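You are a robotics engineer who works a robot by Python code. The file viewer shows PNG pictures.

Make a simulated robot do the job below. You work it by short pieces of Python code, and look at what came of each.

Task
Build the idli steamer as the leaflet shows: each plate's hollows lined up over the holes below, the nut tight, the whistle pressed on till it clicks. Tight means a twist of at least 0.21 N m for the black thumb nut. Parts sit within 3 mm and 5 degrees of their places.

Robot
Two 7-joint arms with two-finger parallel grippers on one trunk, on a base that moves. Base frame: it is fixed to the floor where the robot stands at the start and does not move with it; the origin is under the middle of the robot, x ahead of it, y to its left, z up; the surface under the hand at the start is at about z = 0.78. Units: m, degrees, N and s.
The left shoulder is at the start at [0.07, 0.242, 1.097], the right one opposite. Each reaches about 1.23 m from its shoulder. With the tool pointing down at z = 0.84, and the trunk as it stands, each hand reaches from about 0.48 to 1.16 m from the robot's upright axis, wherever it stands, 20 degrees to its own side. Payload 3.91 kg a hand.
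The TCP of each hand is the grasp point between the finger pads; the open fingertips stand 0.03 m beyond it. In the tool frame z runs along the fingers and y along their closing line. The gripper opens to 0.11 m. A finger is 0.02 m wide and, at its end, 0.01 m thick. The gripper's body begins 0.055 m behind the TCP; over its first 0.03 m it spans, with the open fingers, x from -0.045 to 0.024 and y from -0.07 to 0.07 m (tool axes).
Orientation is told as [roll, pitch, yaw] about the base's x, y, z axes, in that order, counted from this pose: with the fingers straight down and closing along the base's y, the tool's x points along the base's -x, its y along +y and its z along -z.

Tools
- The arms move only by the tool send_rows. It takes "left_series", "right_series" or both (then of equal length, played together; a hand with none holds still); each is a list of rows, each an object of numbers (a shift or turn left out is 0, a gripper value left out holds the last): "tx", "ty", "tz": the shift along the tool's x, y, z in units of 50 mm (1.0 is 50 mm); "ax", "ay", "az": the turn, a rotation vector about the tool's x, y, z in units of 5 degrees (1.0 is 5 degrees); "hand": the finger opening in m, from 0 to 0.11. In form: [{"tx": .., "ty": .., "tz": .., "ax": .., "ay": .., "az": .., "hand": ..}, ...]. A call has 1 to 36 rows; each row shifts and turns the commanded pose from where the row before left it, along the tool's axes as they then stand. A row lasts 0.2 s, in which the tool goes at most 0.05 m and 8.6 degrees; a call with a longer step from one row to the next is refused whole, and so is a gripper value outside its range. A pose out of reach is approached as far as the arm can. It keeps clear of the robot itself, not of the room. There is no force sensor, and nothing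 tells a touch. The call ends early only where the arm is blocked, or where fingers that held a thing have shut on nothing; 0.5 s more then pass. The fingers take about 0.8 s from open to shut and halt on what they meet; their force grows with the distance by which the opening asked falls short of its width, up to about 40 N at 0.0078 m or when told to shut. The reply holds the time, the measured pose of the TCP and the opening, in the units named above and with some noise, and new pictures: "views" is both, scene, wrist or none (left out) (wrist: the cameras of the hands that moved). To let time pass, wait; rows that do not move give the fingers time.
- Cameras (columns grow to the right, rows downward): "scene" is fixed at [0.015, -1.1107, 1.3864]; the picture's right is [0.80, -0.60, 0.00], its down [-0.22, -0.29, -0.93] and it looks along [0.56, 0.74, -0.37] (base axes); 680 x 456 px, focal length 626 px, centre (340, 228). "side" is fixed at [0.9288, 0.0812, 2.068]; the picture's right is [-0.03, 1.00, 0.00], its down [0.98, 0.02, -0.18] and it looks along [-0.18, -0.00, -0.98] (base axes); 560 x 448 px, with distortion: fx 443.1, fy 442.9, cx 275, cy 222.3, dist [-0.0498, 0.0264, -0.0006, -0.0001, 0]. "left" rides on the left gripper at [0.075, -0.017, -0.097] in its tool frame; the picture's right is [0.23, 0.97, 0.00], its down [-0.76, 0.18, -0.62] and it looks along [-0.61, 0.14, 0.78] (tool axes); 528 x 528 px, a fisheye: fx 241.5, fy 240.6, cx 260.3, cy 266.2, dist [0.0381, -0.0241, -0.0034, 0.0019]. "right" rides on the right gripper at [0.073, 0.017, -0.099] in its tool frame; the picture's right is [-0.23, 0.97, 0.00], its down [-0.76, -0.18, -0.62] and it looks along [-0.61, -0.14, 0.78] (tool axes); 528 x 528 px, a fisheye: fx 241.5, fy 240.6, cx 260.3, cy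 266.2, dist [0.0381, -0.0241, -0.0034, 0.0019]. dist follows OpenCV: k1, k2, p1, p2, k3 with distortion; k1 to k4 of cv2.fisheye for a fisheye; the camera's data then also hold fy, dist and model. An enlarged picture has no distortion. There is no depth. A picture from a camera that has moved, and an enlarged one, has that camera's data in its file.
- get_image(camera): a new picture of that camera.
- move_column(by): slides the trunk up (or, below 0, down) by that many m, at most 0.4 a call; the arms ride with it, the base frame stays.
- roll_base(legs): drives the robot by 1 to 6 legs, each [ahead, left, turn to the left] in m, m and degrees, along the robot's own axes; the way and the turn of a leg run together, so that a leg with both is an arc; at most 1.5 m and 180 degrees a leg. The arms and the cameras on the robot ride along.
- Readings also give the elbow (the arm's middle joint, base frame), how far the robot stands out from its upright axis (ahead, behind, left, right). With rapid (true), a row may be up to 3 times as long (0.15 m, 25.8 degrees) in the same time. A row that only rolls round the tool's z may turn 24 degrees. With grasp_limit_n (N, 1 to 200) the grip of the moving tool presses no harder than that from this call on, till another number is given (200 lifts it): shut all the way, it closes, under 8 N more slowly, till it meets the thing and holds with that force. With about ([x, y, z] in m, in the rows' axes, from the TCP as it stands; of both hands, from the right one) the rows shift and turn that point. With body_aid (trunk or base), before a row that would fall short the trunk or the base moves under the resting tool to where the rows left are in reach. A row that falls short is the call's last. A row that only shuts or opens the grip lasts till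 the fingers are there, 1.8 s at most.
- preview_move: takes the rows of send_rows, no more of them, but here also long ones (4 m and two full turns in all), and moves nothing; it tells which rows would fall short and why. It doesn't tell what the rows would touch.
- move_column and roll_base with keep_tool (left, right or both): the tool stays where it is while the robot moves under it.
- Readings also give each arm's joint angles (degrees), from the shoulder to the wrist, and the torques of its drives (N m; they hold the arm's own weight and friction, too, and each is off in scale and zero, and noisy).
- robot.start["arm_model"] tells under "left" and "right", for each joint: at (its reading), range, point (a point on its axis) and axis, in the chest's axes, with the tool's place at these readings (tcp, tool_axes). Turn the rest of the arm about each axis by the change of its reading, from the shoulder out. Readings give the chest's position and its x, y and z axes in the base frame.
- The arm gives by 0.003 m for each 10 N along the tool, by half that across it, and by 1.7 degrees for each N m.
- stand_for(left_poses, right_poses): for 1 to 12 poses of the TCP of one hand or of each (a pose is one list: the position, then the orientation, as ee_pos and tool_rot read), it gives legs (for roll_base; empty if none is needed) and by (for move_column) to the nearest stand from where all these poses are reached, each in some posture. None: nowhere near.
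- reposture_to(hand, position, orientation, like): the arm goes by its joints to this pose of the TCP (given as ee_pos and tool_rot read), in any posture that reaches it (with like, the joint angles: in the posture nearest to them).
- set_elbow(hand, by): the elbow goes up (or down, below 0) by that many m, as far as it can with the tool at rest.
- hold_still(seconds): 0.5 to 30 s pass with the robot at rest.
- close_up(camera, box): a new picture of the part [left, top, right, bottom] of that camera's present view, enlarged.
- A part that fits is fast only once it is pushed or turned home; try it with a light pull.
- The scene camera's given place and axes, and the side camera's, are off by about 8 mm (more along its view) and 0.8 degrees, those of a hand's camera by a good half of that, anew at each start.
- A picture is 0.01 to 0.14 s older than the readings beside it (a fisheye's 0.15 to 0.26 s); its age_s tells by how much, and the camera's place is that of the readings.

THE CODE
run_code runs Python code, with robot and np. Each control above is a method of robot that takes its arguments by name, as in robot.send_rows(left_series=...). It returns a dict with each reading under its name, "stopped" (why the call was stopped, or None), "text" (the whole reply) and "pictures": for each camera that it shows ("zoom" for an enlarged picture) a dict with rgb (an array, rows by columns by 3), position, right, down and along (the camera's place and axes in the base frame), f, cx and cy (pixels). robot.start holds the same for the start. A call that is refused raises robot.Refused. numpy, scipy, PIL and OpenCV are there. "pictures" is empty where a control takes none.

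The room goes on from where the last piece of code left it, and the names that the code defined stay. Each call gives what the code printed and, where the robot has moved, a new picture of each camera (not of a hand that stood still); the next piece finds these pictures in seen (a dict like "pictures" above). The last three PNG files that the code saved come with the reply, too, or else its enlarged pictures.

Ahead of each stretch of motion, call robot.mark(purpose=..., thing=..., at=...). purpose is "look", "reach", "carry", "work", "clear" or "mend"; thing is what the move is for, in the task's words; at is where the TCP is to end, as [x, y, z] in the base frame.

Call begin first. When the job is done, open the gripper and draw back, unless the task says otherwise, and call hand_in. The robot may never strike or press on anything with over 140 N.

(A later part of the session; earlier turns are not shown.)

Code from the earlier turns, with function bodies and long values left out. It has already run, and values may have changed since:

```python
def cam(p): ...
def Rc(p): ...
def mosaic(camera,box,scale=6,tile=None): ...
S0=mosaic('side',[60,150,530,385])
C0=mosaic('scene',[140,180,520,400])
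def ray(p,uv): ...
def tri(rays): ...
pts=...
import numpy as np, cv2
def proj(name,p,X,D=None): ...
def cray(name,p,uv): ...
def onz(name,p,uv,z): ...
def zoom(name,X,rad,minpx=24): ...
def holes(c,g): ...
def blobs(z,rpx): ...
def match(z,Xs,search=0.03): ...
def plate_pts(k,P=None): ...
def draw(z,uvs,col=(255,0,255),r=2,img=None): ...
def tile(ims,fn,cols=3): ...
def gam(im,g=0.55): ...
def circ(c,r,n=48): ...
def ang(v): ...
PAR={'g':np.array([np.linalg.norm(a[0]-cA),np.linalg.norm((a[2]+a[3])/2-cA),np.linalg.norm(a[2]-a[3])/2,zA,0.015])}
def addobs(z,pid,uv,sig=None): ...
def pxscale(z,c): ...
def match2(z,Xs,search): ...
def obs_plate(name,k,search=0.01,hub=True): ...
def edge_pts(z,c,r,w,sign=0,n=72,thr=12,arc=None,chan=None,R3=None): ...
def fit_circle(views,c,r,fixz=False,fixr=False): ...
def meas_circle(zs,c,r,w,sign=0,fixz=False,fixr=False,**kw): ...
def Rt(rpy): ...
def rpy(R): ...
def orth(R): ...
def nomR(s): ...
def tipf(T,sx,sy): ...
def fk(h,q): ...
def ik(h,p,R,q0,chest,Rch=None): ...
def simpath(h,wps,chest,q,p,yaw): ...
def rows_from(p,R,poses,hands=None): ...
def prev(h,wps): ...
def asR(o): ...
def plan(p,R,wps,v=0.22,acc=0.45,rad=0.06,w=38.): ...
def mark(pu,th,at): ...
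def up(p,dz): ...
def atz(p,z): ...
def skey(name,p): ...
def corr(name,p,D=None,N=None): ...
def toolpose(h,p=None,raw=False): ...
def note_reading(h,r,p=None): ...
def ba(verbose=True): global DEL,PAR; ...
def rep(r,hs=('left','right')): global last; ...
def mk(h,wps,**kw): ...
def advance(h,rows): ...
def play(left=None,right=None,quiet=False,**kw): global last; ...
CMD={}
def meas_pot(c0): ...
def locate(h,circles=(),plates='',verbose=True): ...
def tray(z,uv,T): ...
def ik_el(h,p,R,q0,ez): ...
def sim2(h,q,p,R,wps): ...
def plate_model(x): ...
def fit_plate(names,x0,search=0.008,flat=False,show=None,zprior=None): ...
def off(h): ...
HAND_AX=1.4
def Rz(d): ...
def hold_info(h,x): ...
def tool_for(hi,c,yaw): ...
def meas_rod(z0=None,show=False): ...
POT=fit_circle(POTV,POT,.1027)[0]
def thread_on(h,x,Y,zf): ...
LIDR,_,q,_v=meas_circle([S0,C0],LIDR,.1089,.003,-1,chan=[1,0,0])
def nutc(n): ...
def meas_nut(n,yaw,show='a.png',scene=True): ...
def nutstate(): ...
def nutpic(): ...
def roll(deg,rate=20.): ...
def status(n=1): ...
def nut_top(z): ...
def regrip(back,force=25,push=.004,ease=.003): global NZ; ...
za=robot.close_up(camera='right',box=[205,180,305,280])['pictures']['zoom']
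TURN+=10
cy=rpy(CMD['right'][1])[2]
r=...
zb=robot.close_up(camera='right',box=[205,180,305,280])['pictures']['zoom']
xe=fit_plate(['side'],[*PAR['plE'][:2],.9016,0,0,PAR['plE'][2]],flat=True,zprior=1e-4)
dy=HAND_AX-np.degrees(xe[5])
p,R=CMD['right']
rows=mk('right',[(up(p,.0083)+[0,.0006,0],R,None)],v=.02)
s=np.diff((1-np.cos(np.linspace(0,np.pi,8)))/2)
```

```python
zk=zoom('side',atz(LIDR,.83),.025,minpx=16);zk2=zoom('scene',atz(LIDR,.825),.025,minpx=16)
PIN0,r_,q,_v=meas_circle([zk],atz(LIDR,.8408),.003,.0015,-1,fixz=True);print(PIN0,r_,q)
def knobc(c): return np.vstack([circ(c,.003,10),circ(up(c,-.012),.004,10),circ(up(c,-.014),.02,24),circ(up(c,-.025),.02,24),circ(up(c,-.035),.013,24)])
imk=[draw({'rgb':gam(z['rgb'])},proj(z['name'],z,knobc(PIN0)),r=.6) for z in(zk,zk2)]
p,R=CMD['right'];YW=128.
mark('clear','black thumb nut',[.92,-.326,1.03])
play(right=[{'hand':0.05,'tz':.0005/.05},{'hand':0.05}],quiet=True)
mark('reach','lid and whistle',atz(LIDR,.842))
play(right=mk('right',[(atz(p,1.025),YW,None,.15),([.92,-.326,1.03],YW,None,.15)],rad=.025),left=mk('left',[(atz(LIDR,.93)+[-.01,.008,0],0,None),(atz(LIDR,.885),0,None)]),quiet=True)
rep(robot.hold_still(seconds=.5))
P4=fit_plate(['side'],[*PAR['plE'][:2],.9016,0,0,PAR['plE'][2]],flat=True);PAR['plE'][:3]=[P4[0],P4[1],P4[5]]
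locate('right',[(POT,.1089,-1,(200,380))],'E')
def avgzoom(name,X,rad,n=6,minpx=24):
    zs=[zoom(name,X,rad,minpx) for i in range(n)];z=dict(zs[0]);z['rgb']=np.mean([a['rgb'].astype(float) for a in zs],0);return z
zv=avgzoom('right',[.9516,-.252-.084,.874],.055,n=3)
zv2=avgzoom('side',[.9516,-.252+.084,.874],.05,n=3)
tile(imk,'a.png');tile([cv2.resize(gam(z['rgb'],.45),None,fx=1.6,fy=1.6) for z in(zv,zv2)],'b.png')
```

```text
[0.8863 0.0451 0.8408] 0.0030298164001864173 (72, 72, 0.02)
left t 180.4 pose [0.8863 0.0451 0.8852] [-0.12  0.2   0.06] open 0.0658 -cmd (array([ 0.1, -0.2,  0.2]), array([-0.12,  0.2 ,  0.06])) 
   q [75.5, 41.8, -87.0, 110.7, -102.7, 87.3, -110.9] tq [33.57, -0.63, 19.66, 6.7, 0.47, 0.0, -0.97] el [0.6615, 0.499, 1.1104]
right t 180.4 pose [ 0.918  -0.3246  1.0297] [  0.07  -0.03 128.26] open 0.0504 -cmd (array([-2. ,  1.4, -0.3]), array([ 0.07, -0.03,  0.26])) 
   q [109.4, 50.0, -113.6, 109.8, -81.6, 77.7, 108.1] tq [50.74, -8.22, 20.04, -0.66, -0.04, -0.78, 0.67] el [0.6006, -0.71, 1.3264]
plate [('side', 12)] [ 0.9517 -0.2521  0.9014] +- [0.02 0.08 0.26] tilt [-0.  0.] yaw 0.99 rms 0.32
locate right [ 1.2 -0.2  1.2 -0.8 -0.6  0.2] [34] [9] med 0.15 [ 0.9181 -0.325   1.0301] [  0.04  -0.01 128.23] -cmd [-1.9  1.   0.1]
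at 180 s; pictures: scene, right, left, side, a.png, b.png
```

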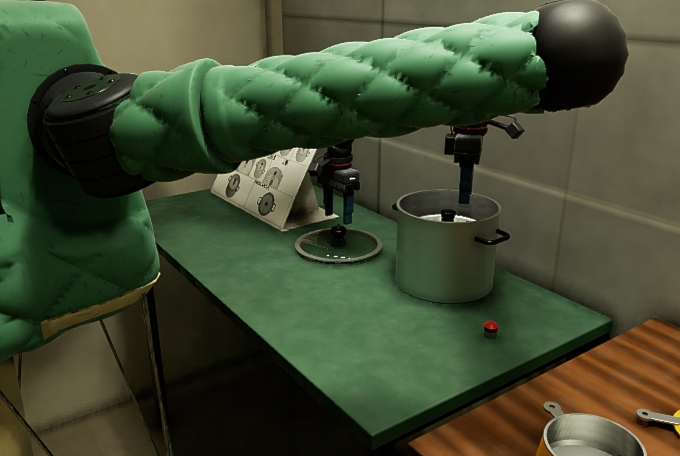

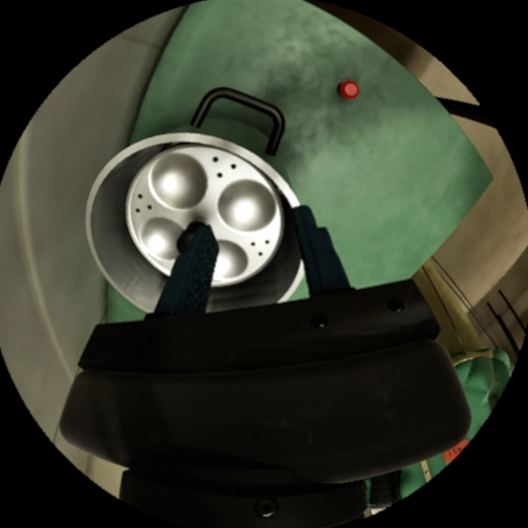

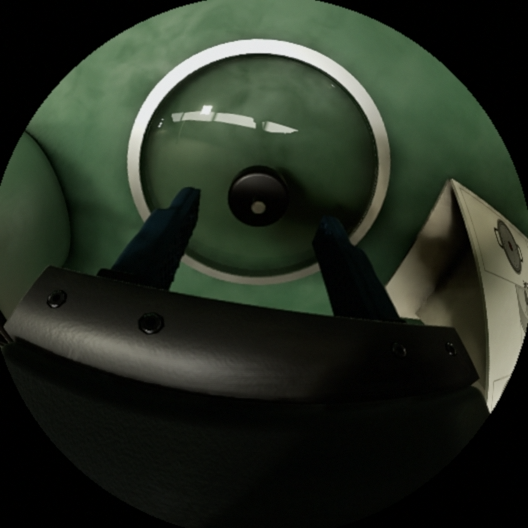

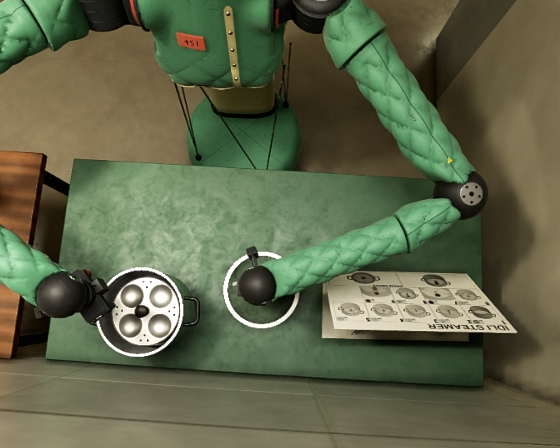

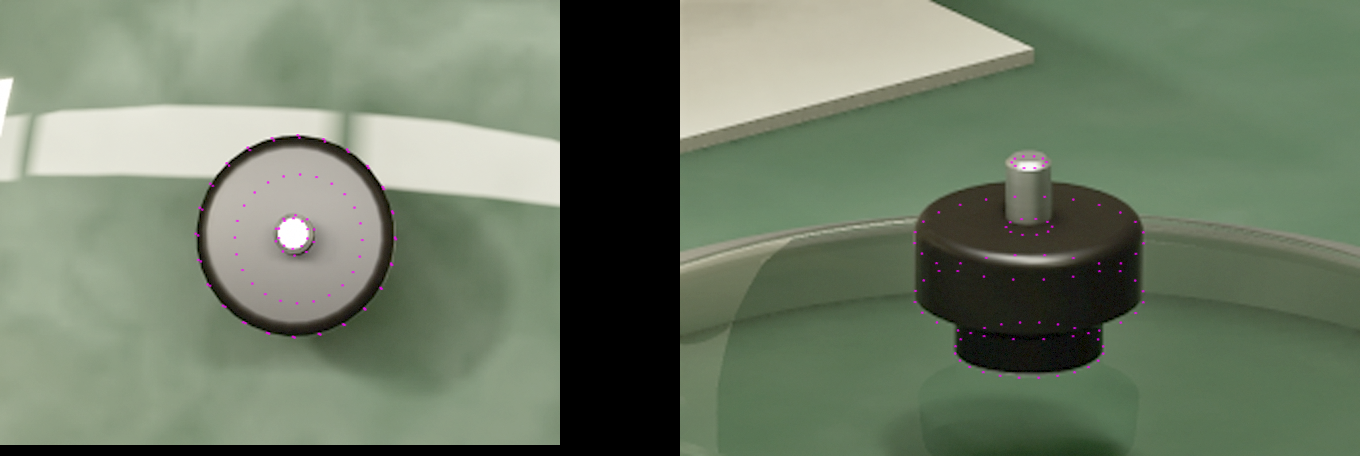

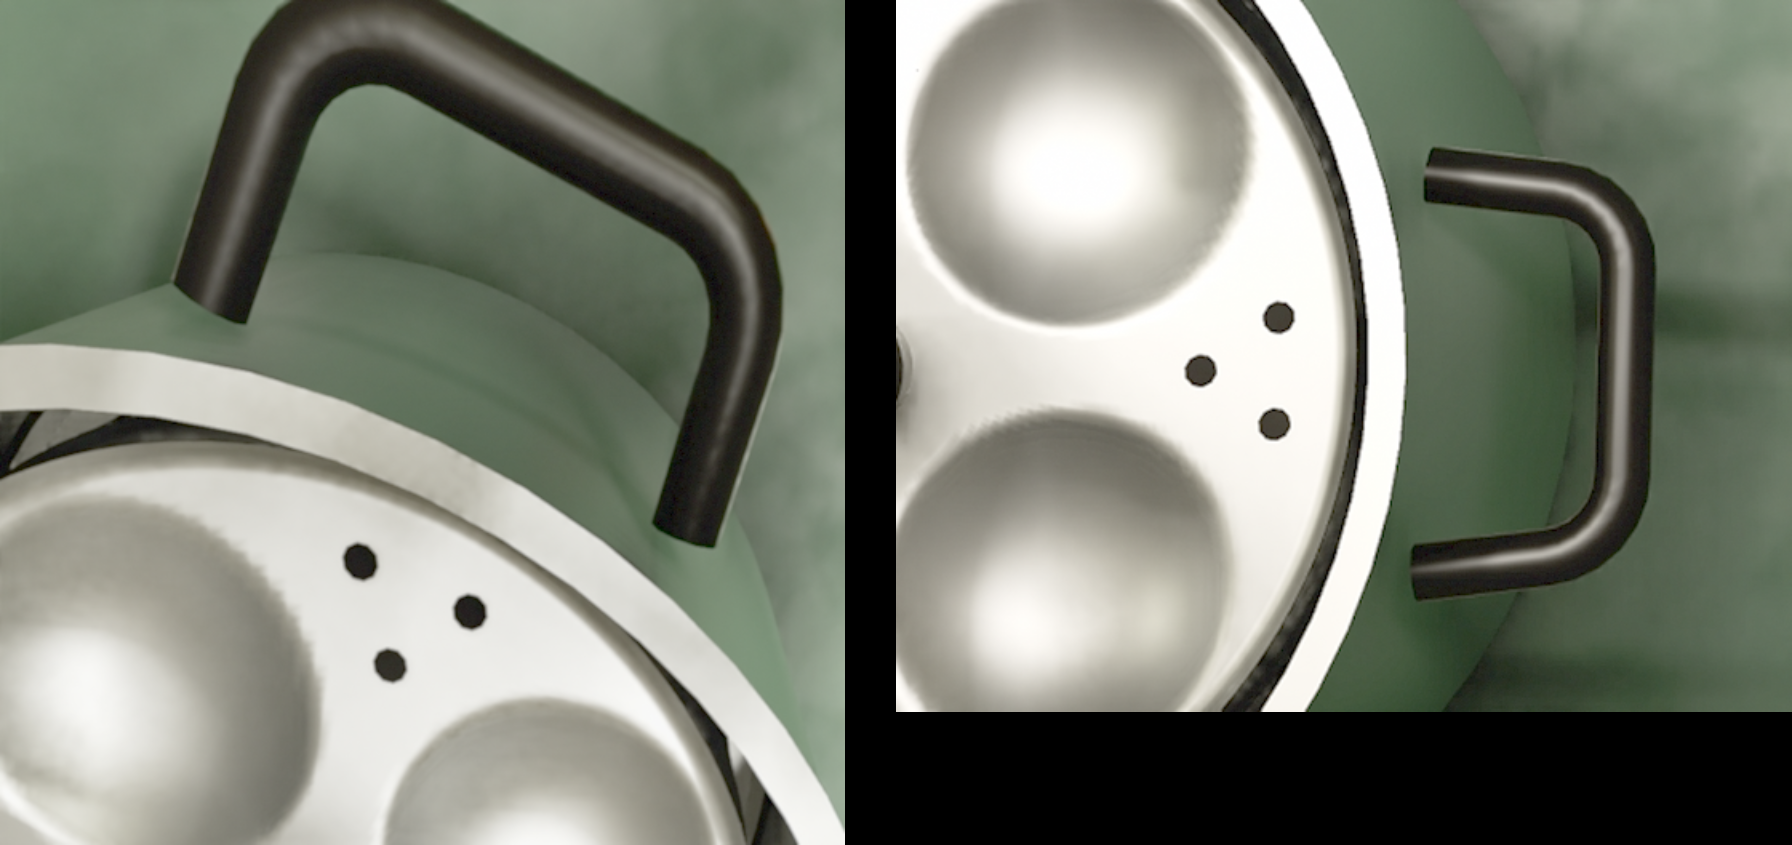

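```python
WH=tri([cray('side',S0,pts['whistle'][0]),cray('scene',C0,pts['whistle'][1])])[0]
zw=zoom('right',WH,.02,minpx=22)
WH2,r_,q,_v=meas_circle([zw,S0],WH,.008,.002,-1,chan=[0,1,0]);print(WH,WH2,r_,q)
if q[0]>.7*q[1]: WH=WH2
locate('left',[(LIDR,.109,-1,(60,300))])
zp=zoom('left',PIN0,.01);c,r_,q,_v=meas_circle([zp],up(PIN0,.0007),.003,.0015,-1,fixz=True);print(c,r_,q)
gL=atz(LIDR,.842)-off('left')
play(left=mk('left',[(gL,0,None)],v=.07),right=mk('right',[([.866,-.445,1.02],YW,None),(atz(WH,.93),YW,None),(atz(WH,.85),YW,None,.12)],rad=.05),quiet=True)
play(left=[{'hand':0.0}],grasp_limit_n=40)
rep(last,['right'])
def whc(t): return np.vstack([circ(t,.008,16),circ(up(t,-.005),.013,24),circ(up(t,-.0147),.012,24),circ(up(t,-.0267),.012,24)])
z1=zoom('right',up(WH,-.01),.022);z2=zoom('scene',up(WH,0),.03,minpx=16)
c,r_,q,_v=meas_circle([z1],WH,.008,.003,-1,fixz=True,chan=[0,1,0],thr=4);Tp,TR=toolpose('right');print(c,r_,q,(c-Tp)*1000)
tile([draw({'rgb':gam(z['rgb'],.7)},proj(z['name'],z,whc(cc)),r=.6) for z,cc in((z1,c),(z2,WH))],'a.png')
```

```text
[ 0.8546 -0.4648  0.8058] [ 0.8543 -0.4657  0.8039] 0.008052920093618332 (144, 144, 0.048)
locate left [-1.1  1.  -0.4 -1.6  2.5 -0.9] [38] [] med 0.25 [0.8848 0.0454 0.8852] [-0.12  0.25  0.07] -cmd [-1.4  0.1  0.2]
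[0.8856 0.0448 0.8415] 0.003958184116633991 (72, 72, 0.018)
1 rows
left t 184.3 pose [0.8864 0.0449 0.8407] [-0.13  0.3   0.04] open 0.0393 -cmd (array([-1.1, -0.3, -1.1]), array([-0.13,  0.3 ,  0.04])) 
   q [73.5, 41.2, -89.1, 108.9, -105.1, 84.4, -111.5] tq [37.11, -2.02, 20.54, 6.59, 0.12, 0.32, -1.0] el [0.664, 0.4951, 1.0937]
right t 184.3 pose [ 0.8532 -0.4656  0.8501] [  0.06   0.02 128.28] open 0.0504 -cmd (array([-1.2,  0.1,  0.1]), array([0.06, 0.02, 0.28])) 
   q [100.1, 63.4, -121.9, 112.9, -95.4, 66.9, 101.1] tq [44.05, -5.16, 19.07, 2.2, -0.15, -0.61, 0.62] el [0.5177, -0.7854, 1.2436]
[ 0.8542 -0.4642  0.8039] 0.00807680472357852 (72, 72, 0.009) [  1.046    1.4303 -46.1516]
at 184 s; pictures: scene, right, left, side, a.png
```

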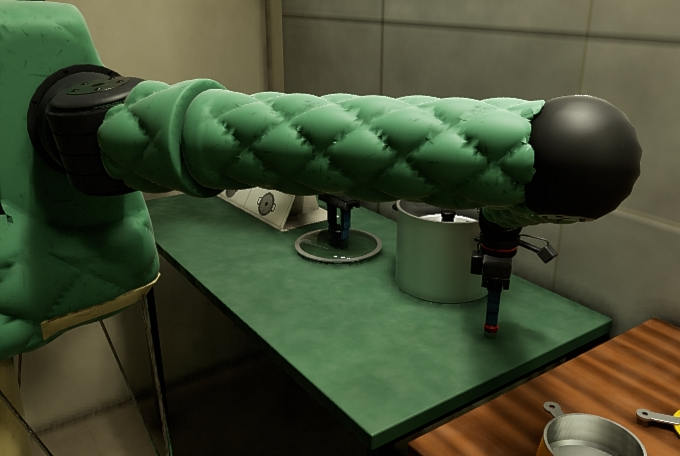

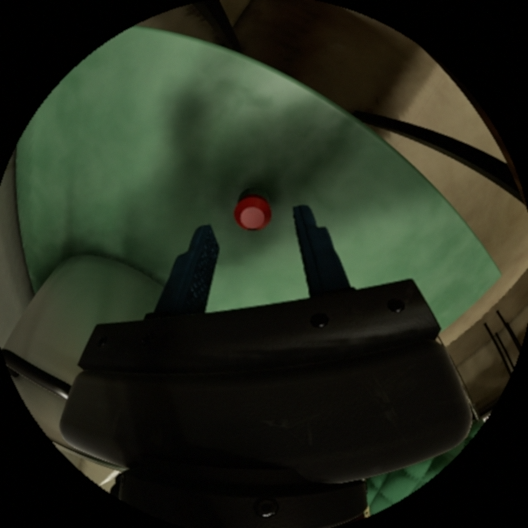

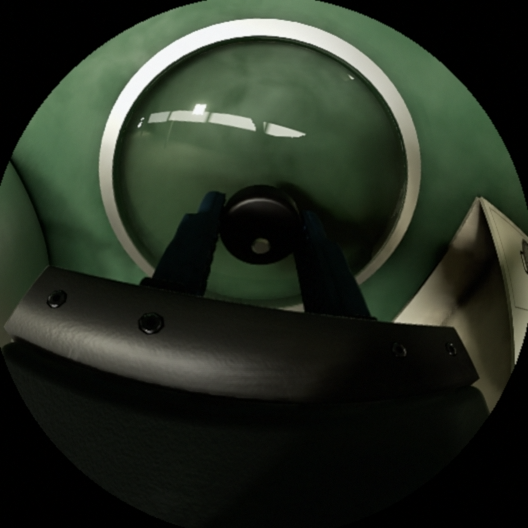

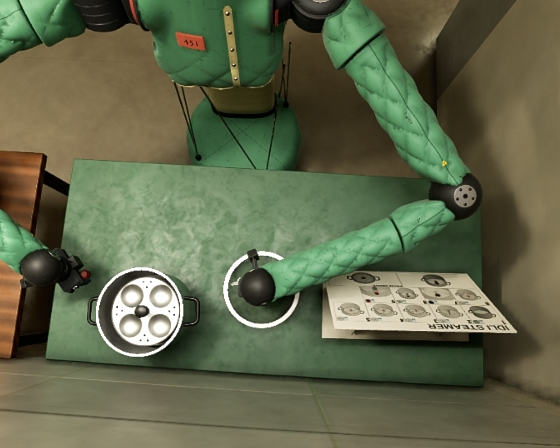

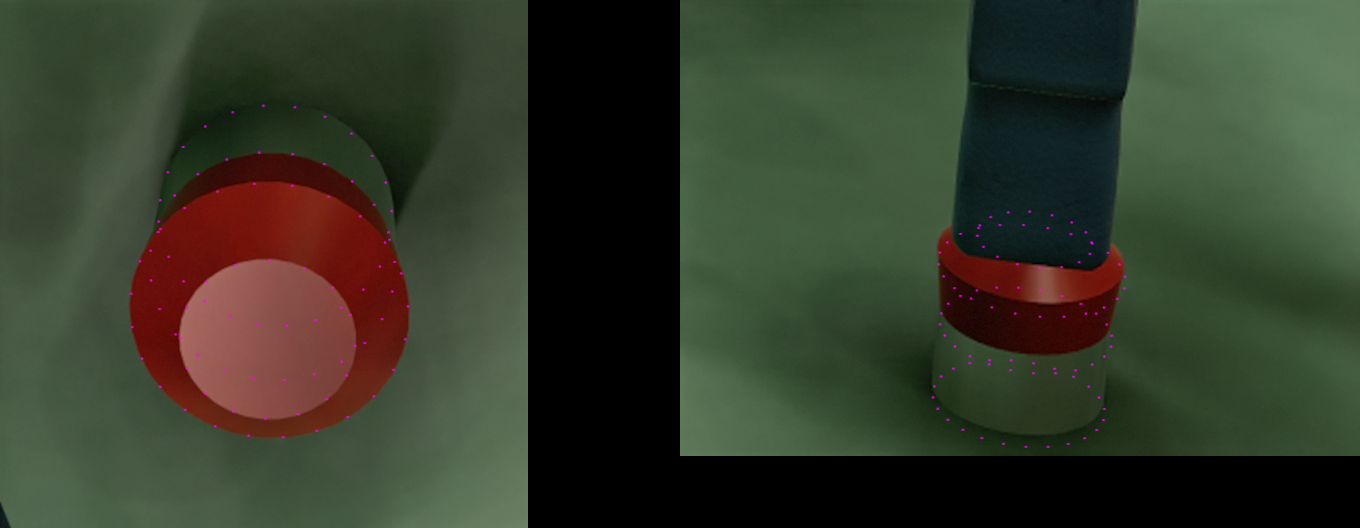

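```python
WH=np.array([.8546,-.4648,.8058])
c,r_,q,_v=meas_circle([z1],WH,.008,.003,-1,fixz=True,chan=[0,1,0],thr=4);Tp,TR=toolpose('right');d=c-Tp;print(r_,q,d*1000)
gW=atz(CMD['right'][0]+d,.8165)
mark('reach','whistle',gW)
play(right=mk('right',[(gW,YW,None)],v=.07)+[{'hand':0.0}],grasp_limit_n=40)
assert .021<last['right_opening']<.027
zw0=robot.close_up(camera='right',box=[205,180,305,280])['pictures']['zoom'];zw0['name']='right';TW=toolpose('right')
zw0s=zoom('scene',up(WH,-.01),.03,minpx=16)
pL=CMD['left'][0];dl=pL-LIDR
hov=atz(POT,.975)+dl
mark('carry','lid',up(hov,-.013))
play(left=mk('left',[(up(pL,.09),0,None),(up(pL,.215)+[.005,-.03,0],0,None),(up(hov,.035),0,None),(hov,0,None,.06)],v=.19,acc=.35,rad=.05),
     right=mk('right',[(atz(gW,1.085),YW,None)],v=.17),quiet=True)
rep(robot.hold_still(seconds=.5))
locate('left',plates='E')
c0=atz(POT,.975);zs=[zoom(n_,c0,.115) for n_ in('scene','side','left')]
V=[(zs[0],edge_pts(zs[0],c0,.109,.004,-1,arc=(-60,140),n=50,thr=6)),(zs[2],edge_pts(zs[2],c0,.109,.004,-1,arc=(70,290),n=50,chan=[1,0,0]))]
for v in V: print(fit_circle([v],c0,.109,fixr=True),fit_circle([v],c0,.109,True,True))
cl,_r,q=fit_circle(V,c0,.109,fixr=True);print(cl,q,(cl-POT)*1000)
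tile([draw(z,proj(z['name'],z,circ(cl,.109,60)),r=.8) for z in zs],'a.png')
```

```text
0.007973335490458361 (72, 72, 0.009) [  1.3921   0.5139 -44.2735]
5 rows
right t 186.2 pose [ 0.8556 -0.4656  0.8167] [ -0.03  -0.14 128.2 ] open 0.0235 -cmd (array([-0.1, -0.4,  0.2]), array([-0.03, -0.14,  0.2 ])) 
   q [97.1, 62.3, -122.1, 111.2, -96.9, 64.4, 101.3] tq [43.53, -3.97, 18.11, 1.84, 0.02, -0.67, 0.67] el [0.5228, -0.7835, 1.2307]
left t 191.5 pose [ 0.9547 -0.2506  1.027 ] [-0.09  0.12  0.08] open 0.0393 -cmd (array([ 1.7,  0.7, -0.1]), array([-0.09,  0.12,  0.08])) 
   q [86.2, 10.5, -84.0, 86.7, -94.4, 94.6, -103.9] tq [44.49, -7.27, 23.16, 3.32, 0.46, -0.03, -0.94] el [0.7843, 0.2299, 1.1849]
right t 191.5 pose [ 0.8554 -0.466   1.0853] [ -0.02  -0.22 128.3 ] open 0.0235 -cmd (array([-0.3, -0.8,  0.3]), array([-0.02, -0.22,  0.3 ])) 
   q [116.2, 66.3, -113.7, 115.7, -81.0, 85.8, 98.6] tq [41.86, -17.76, 20.4, -0.07, -0.08, -0.76, 0.74] el [0.4721, -0.7997, 1.3157]
locate left [-2.5  1.   0.6 -0.1  2.2 -0.9] [] [9] med 0.16 [ 0.9527 -0.2505  1.0278] [-0.08  0.16  0.11] -cmd [-0.4  0.8  0.7]
(array([ 0.9539, -0.2485,  0.9747]), np.float64(0.1089999999944269), (17, 40, 0.898)) (array([ 0.9532, -0.2491,  0.975 ]), np.float64(0.1089999996491447), (17, 40, 0.881))
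(array([ 0.9527, -0.2502,  0.9758]), np.float64(0.1089999999980398), (48, 50, 0.058)) (array([ 0.9523, -0.2502,  0.975 ]), np.float64(0.10900000102033555), (28, 50, 0.203))
[ 0.9526 -0.2502  0.9757] (63, 90, 0.098) [ 0.8554  1.049  17.0179]
at 192 s; pictures: scene, right, left, side
```

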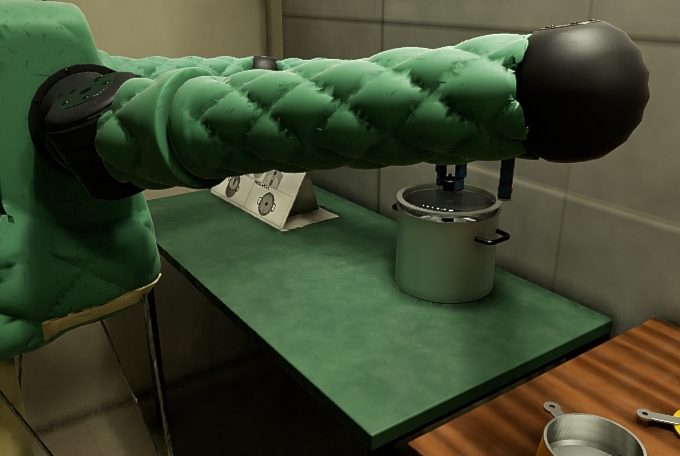

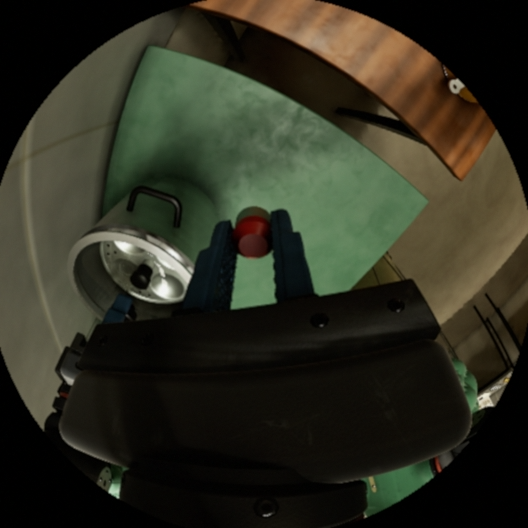

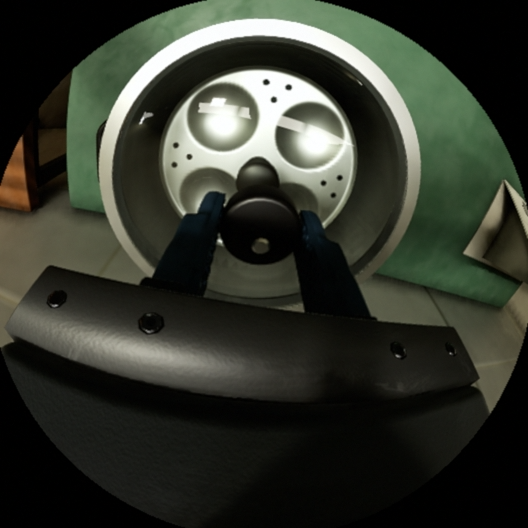

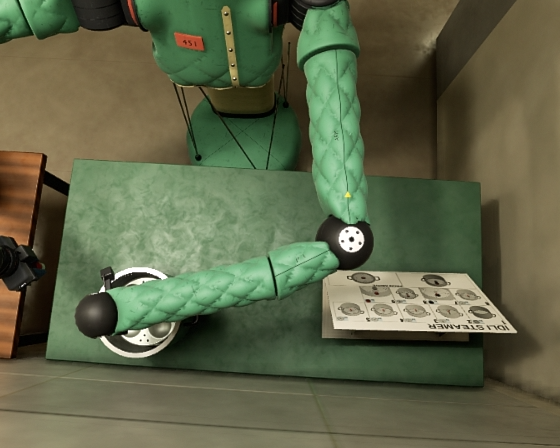

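```python
p=CMD['left'][0]+[-.0010,-.0010,0]
play(left=mk('left',[(up(p,-.003),0,None),(up(p,-.0145),0,None)],v=.018),quiet=True)
rep(robot.hold_still(seconds=.5),['left'])
locate('left',plates='E')
c0=atz(POT,.962);zs=[zoom(n_,c0,.115) for n_ in('scene','right','left')]
V=[(zs[2],edge_pts(zs[2],c0,.109,.004,-1,arc=(70,290),n=50,chan=[1,0,0]))]
cl,_r,q=fit_circle(V,c0,.109,fixr=True);print(cl,q,(cl-POT)*1000)
tile([gam(z['rgb'],.7) for z in zs[:2]],'a.png')
```

```text
left t 193.5 pose [ 0.9532 -0.2521  1.014 ] [-0.1   0.16  0.04] open 0.0393 -cmd (array([1.1, 0.3, 1.4]), array([-0.1 ,  0.16,  0.04])) 
   q [85.5, 10.4, -84.6, 86.7, -95.1, 93.9, -103.9] tq [44.53, -7.17, 23.64, 3.88, 0.45, -0.02, -1.03] el [0.7819, 0.2274, 1.1771]
locate left [-1.9  0.5 -0.3 -0.1  1.6  0.2] [] [9] med 0.1 [ 0.9516 -0.252   1.014 ] [-0.1   0.2   0.08] -cmd [-0.5  0.4  1.4]
[ 0.9517 -0.2517  0.9623] (49, 50, 0.061) [-0.081  -0.4705  3.6412]
at 193 s; pictures: scene, left, side, a.png
```

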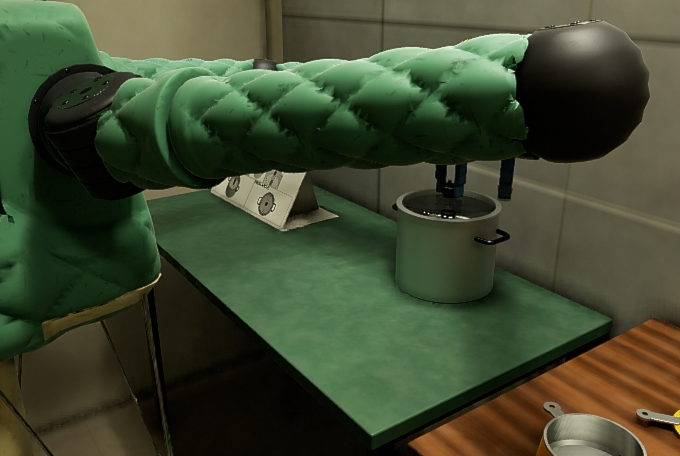

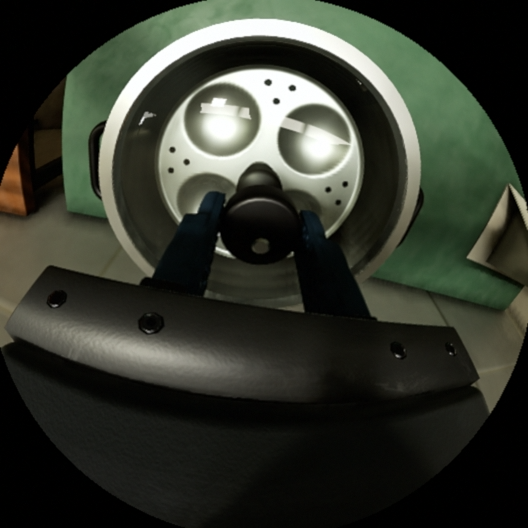

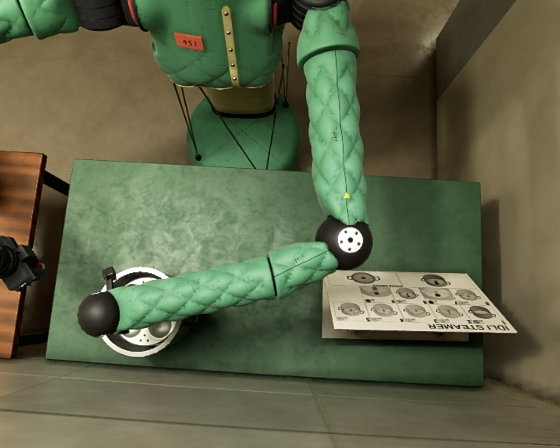

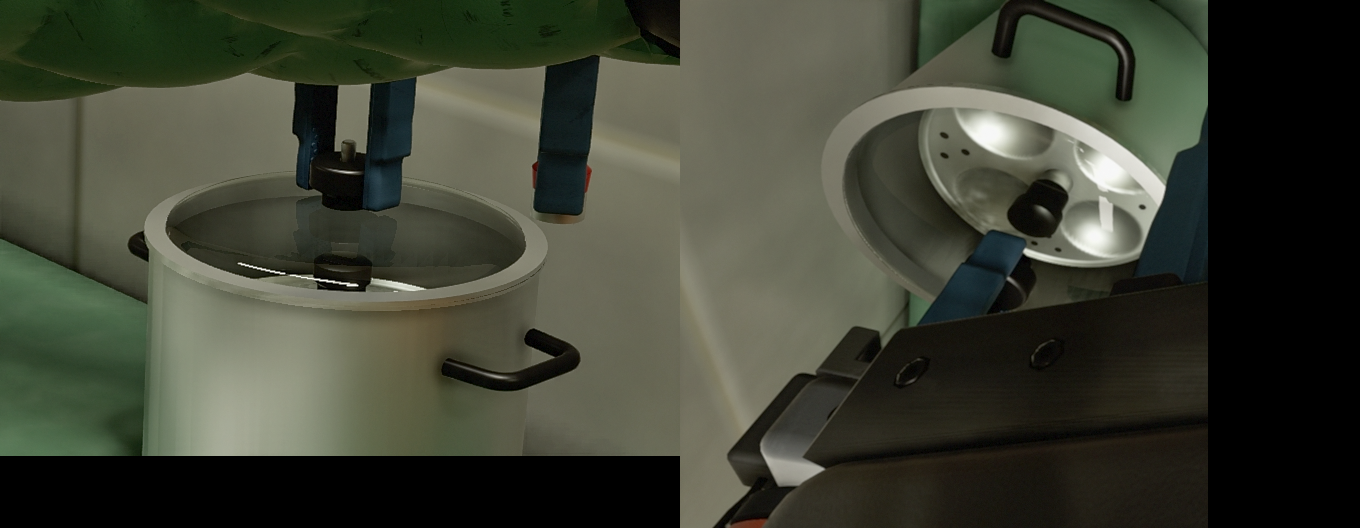

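```python
p,R=CMD['left']
mark('clear','lid',[.76,.16,1.09])
play(left=[{'hand':0.064}],quiet=True)
play(left=mk('left',[(atz(p,1.09),0,None,.15),([.76,.16,1.09],0,0.11)],rad=.025))
PIN=atz(POT,1.0135)
zk=zoom('side',PIN,.012,minpx=14);zk2=zoom('scene',PIN,.012,minpx=14)
c,r_,q,_v=meas_circle([zk],PIN,.003,.002,-1,fixz=True);print(c,r_,q)
zs=[zoom(n_,atz(POT,.962),.115) for n_ in('scene','side')]
cl,r_,q,_v=meas_circle(zs,atz(POT,.962),.0977,.003,1,chan=[1,0,0]);print('lid ring',cl,r_,q)
zw1=robot.close_up(camera='right',box=[205,180,305,280])['pictures']['zoom'];zw1['name']='right'
tile([draw(z,proj(z['name'],z,circ(c,.003,12)),r=.8) for z in(zk,zk2)]+[gam(zw0['rgb']),gam(zw1['rgb'])],'a.png',2)
```

```text
16 rows
left t 198.4 pose [0.7611 0.1605 1.0896] [0.03 0.02 0.15] open 0.1094 -cmd (array([ 1.1,  0.5, -0.4]), array([0.03, 0.02, 0.15])) 
   q [84.8, 59.4, -75.7, 130.2, -86.2, 99.0, -109.0] tq [26.38, -1.8, 18.19, 0.52, 0.57, -0.01, -1.09] el [0.5557, 0.6161, 1.2031]
[ 0.9511 -0.2517  1.0135] 0.0030119418967015704 (72, 72, 0.02)
lid ring [ 0.9511 -0.2515  0.9627] 0.09766762644339058 (105, 122, 0.101)
at 198 s; pictures: scene, left, side, a.png
```

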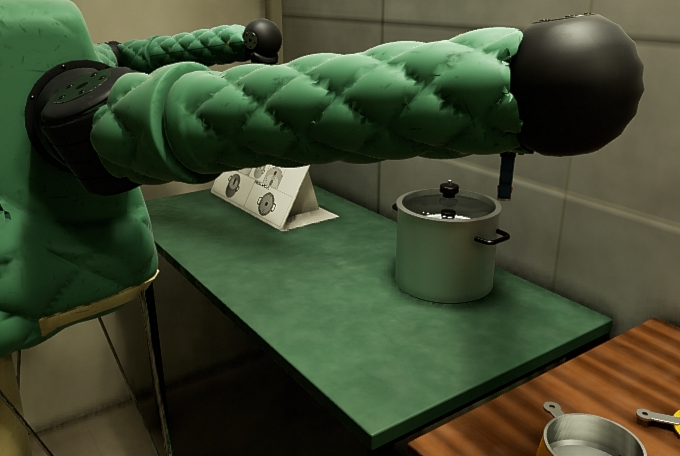

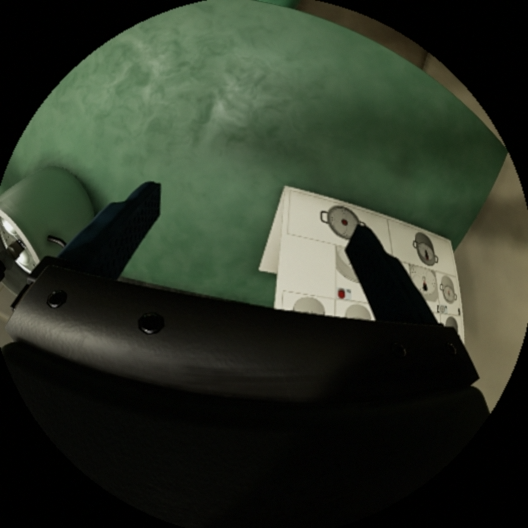

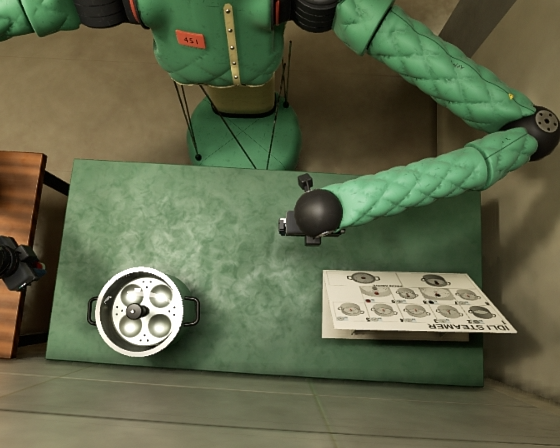

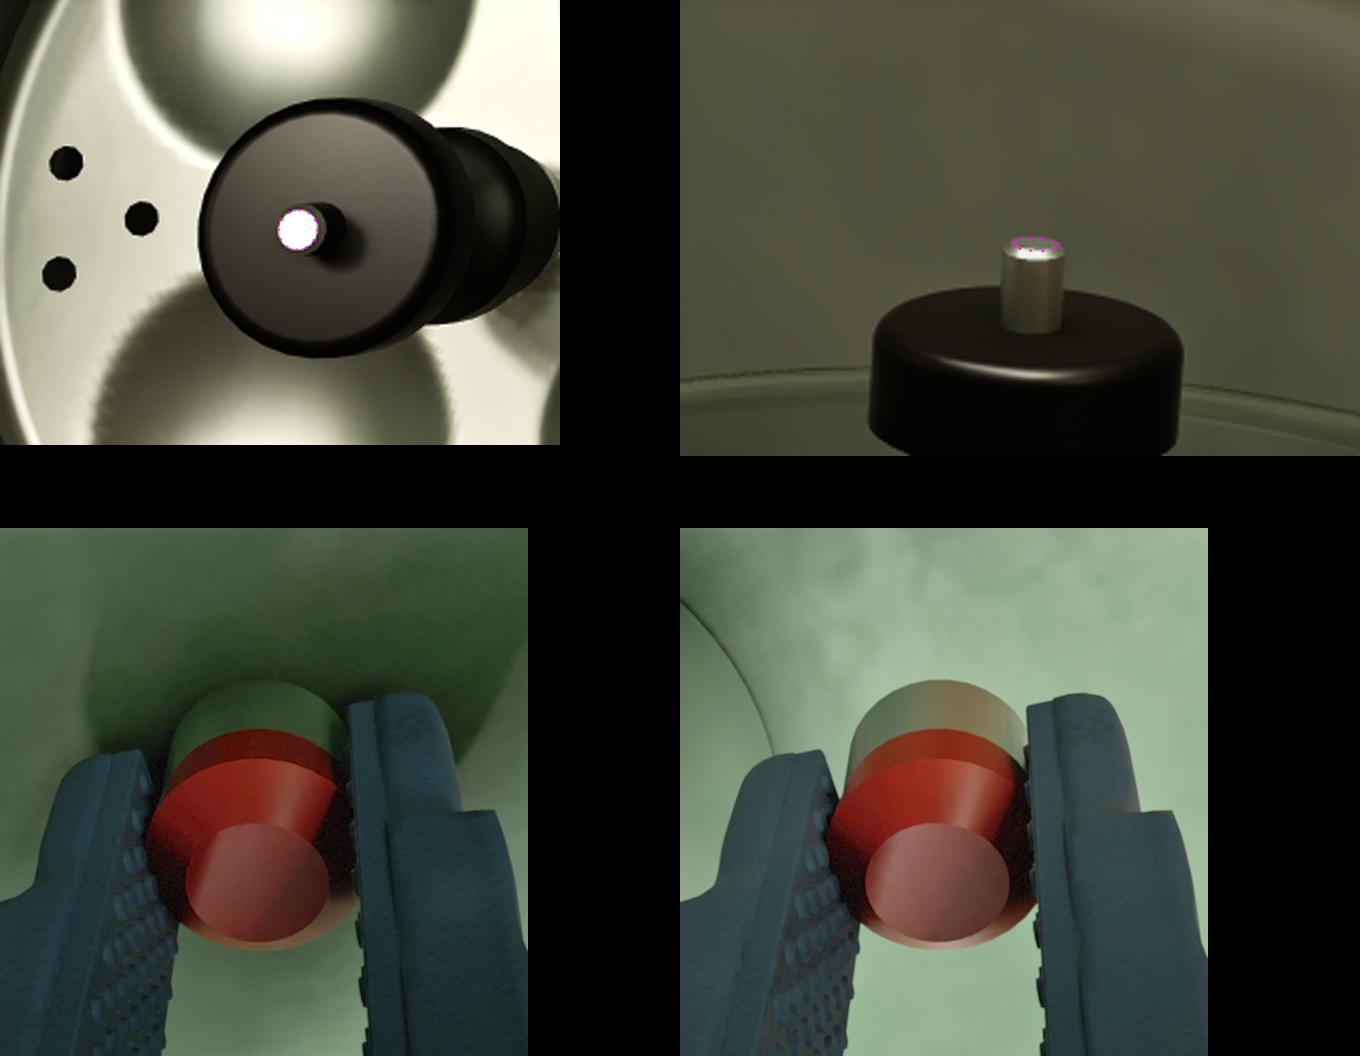

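```python
PIN=c.copy();LID2=atz(cl,.9620)
mark('carry','whistle',atz(PIN,1.04))
t=PIN+[.0014,-.0002,0]
play(right=mk('right',[(atz(t,1.08),YW,None),(atz(t,1.056),YW,None,.06)],v=.18,rad=.03),quiet=True)
rep(robot.hold_still(seconds=.5),['right'])
def meas_wh(show='a.png'):
    locate('right',plates='E');Tp,TR=toolpose('right');t0=Tp+TR@[0,0,.0107]
    z1=zoom('right',up(t0,-.012),.024);z2=zoom('scene',up(PIN,.004),.02,minpx=16)
    c,r_,q,_v=meas_circle([z1],t0,.008,.0025,-1,fixr=True,chan=[0,1,0],thr=3)
    print('whistle top',c,q,'base from pin top',((up(c,-.0267)-PIN)*1000).round(2),'in hand',(TR.T@(c-Tp)*1000).round(2))
    c2,r_,q,_v=meas_circle([z1],t0,.008,.0025,-1,fixz=True,chan=[0,1,0],thr=3);print('  z fixed',((up(c2,-.0267)-PIN)*1000).round(2),r_)
    tile([draw({'rgb':gam(z['rgb'],.6)},proj(z['name'],z,whc(c2)),r=.5) for z in(z1,z2)],show);return c2
wt=meas_wh()
```

```text
right t 202.1 pose [ 0.9519 -0.2519  1.0556] [  0.01  -0.1  128.2 ] open 0.0235 -cmd (array([-0.6, -0. , -0.4]), array([ 0.01, -0.1 ,  0.2 ])) 
   q [108.7, 41.8, -111.1, 104.2, -78.8, 78.4, 110.4] tq [57.0, -6.44, 21.24, -1.85, -0.04, -0.71, 0.66] el [0.6523, -0.6528, 1.3434]
locate right [ 0.3 -0.5  1.1  0.1 -0.2 -1.8] [] [9] med 0.15 [ 0.952  -0.252   1.0561] [  0.02  -0.1  128.19] -cmd [-0.5 -0.1  0.1]
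whistle top [ 0.9531 -0.2545  1.0505] (30, 61, 0.304) base from pin top [ 2.02 -2.88 10.31] in hand [2.72 0.68 5.56]
  z fixed [0.72 0.41 5.17] 0.008373071982226692
at 202 s; pictures: scene, right, side, a.png
```

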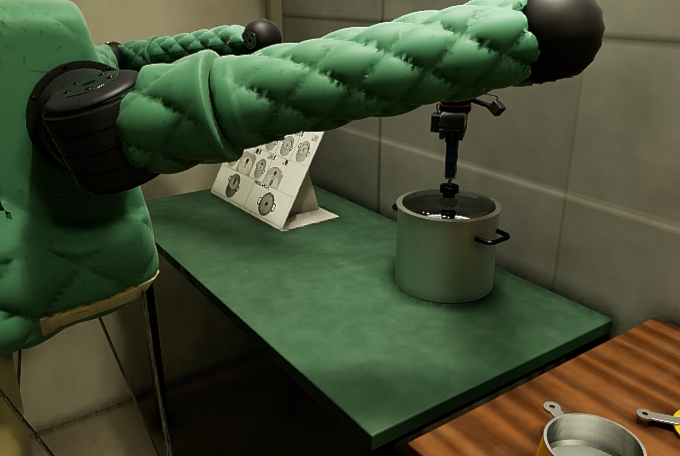

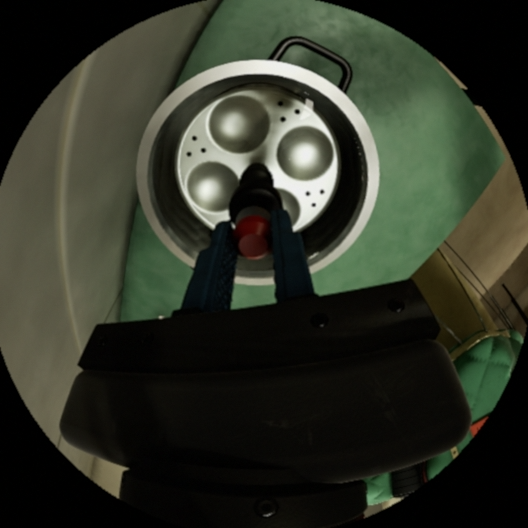

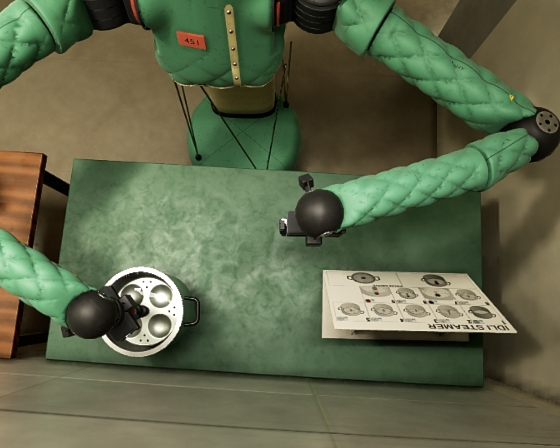

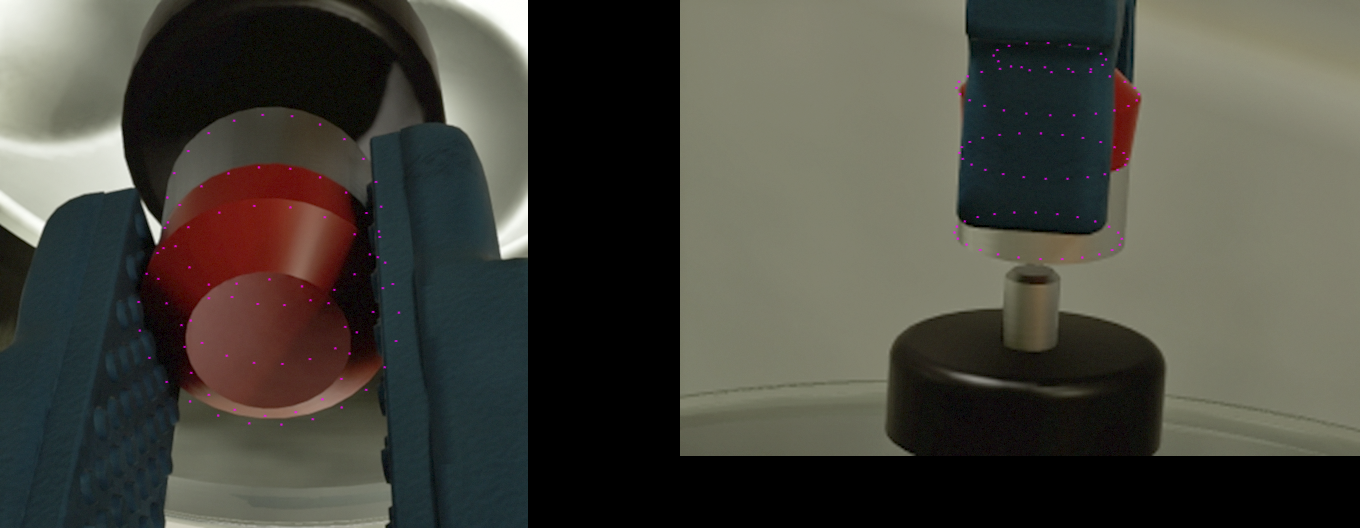

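```python
p=CMD['right'][0]+[-.0010,.0002,0]
mark('work','whistle',up(p,-.016))
play(right=mk('right',[(up(p,-.003),YW,None),(up(p,-.0165),YW,None)],v=.015),quiet=True)
def whstate():
    rep(robot.hold_still(seconds=.5),['right']);locate('right',plates='E');Tp,TR=toolpose('right');print('base over knob (if no slip) mm',round((Tp[2]-.0375-1.0025)*1000,2))
    z1=robot.close_up(camera='right',box=[205,180,305,280])['pictures']['zoom'];z2=zoom('scene',up(PIN,.004),.02,minpx=16);tile([gam(z1['rgb']),gam(z2['rgb'])],'a.png');return z1,z2
_=whstate()
```

```text
right t 204.1 pose [ 0.9508 -0.2511  1.0404] [  0.18  -0.11 128.29] open 0.0235 -cmd (array([-0.7,  0.5,  0.9]), array([ 0.18, -0.11,  0.29])) 
   q [107.7, 41.8, -111.4, 104.4, -79.7, 77.7, 110.7] tq [53.42, -7.0, 17.99, -0.28, 0.07, -0.65, 0.64] el [0.6585, -0.6494, 1.3357]
locate right [ 0.7 -1.2  1.7 -1.1  0.3 -0.8] [] [9] med 0.22 [ 0.9508 -0.2519  1.0409] [  0.21  -0.09 128.22] -cmd [-0.7 -0.3  1.4]
base over knob (if no slip) mm 0.9
at 204 s; pictures: scene, right, side, a.png
```

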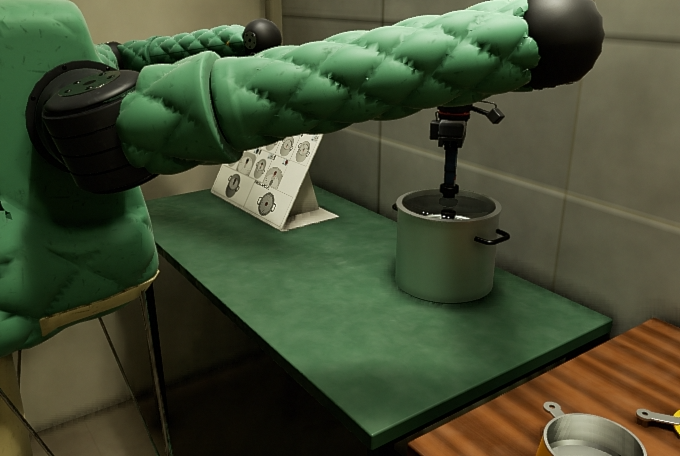

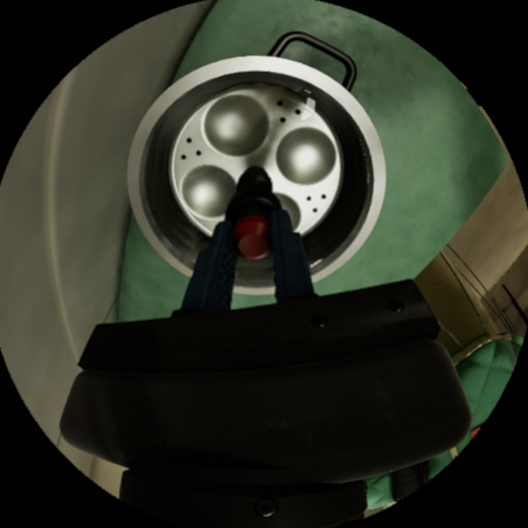

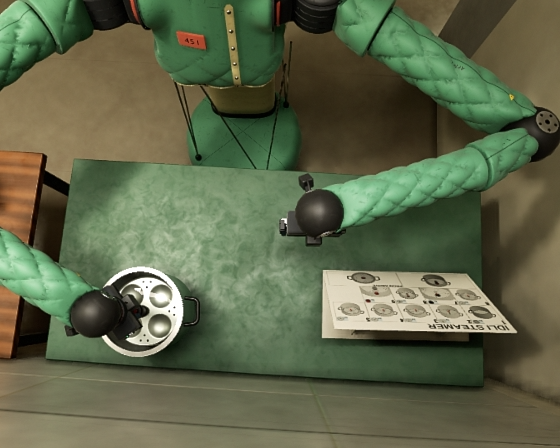

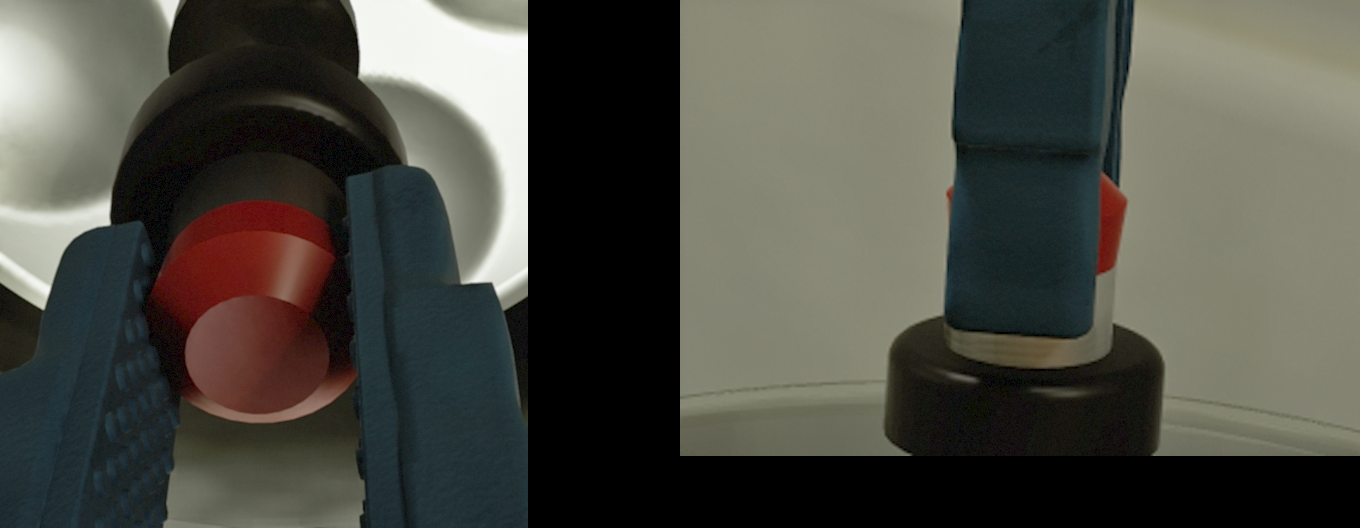

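```python
p=CMD['right'][0]
play(right=mk('right',[(up(p,-.007),YW,None)],v=.012),quiet=True)
_=whstate()
```

```text
right t 205.8 pose [ 0.951  -0.2513  1.0407] [  0.03  -0.04 128.3 ] open 0.0235 -cmd (array([-0.5,  0.3,  8.2]), array([ 0.03, -0.04,  0.3 ])) 
   q [108.0, 41.6, -112.1, 104.1, -79.5, 77.1, 110.5] tq [42.29, -6.14, 10.27, -1.11, -0.38, -1.05, 0.68] el [0.6563, -0.6481, 1.3393]
locate right [ 0.3 -0.7  0.8 -0.7 -0.5 -1.3] [] [9] med 0.19 [ 0.9508 -0.2517  1.0408] [  0.07  -0.03 128.22] -cmd [-0.6 -0.1  8.3]
base over knob (if no slip) mm 0.76
at 206 s; pictures: scene, side, a.png
```

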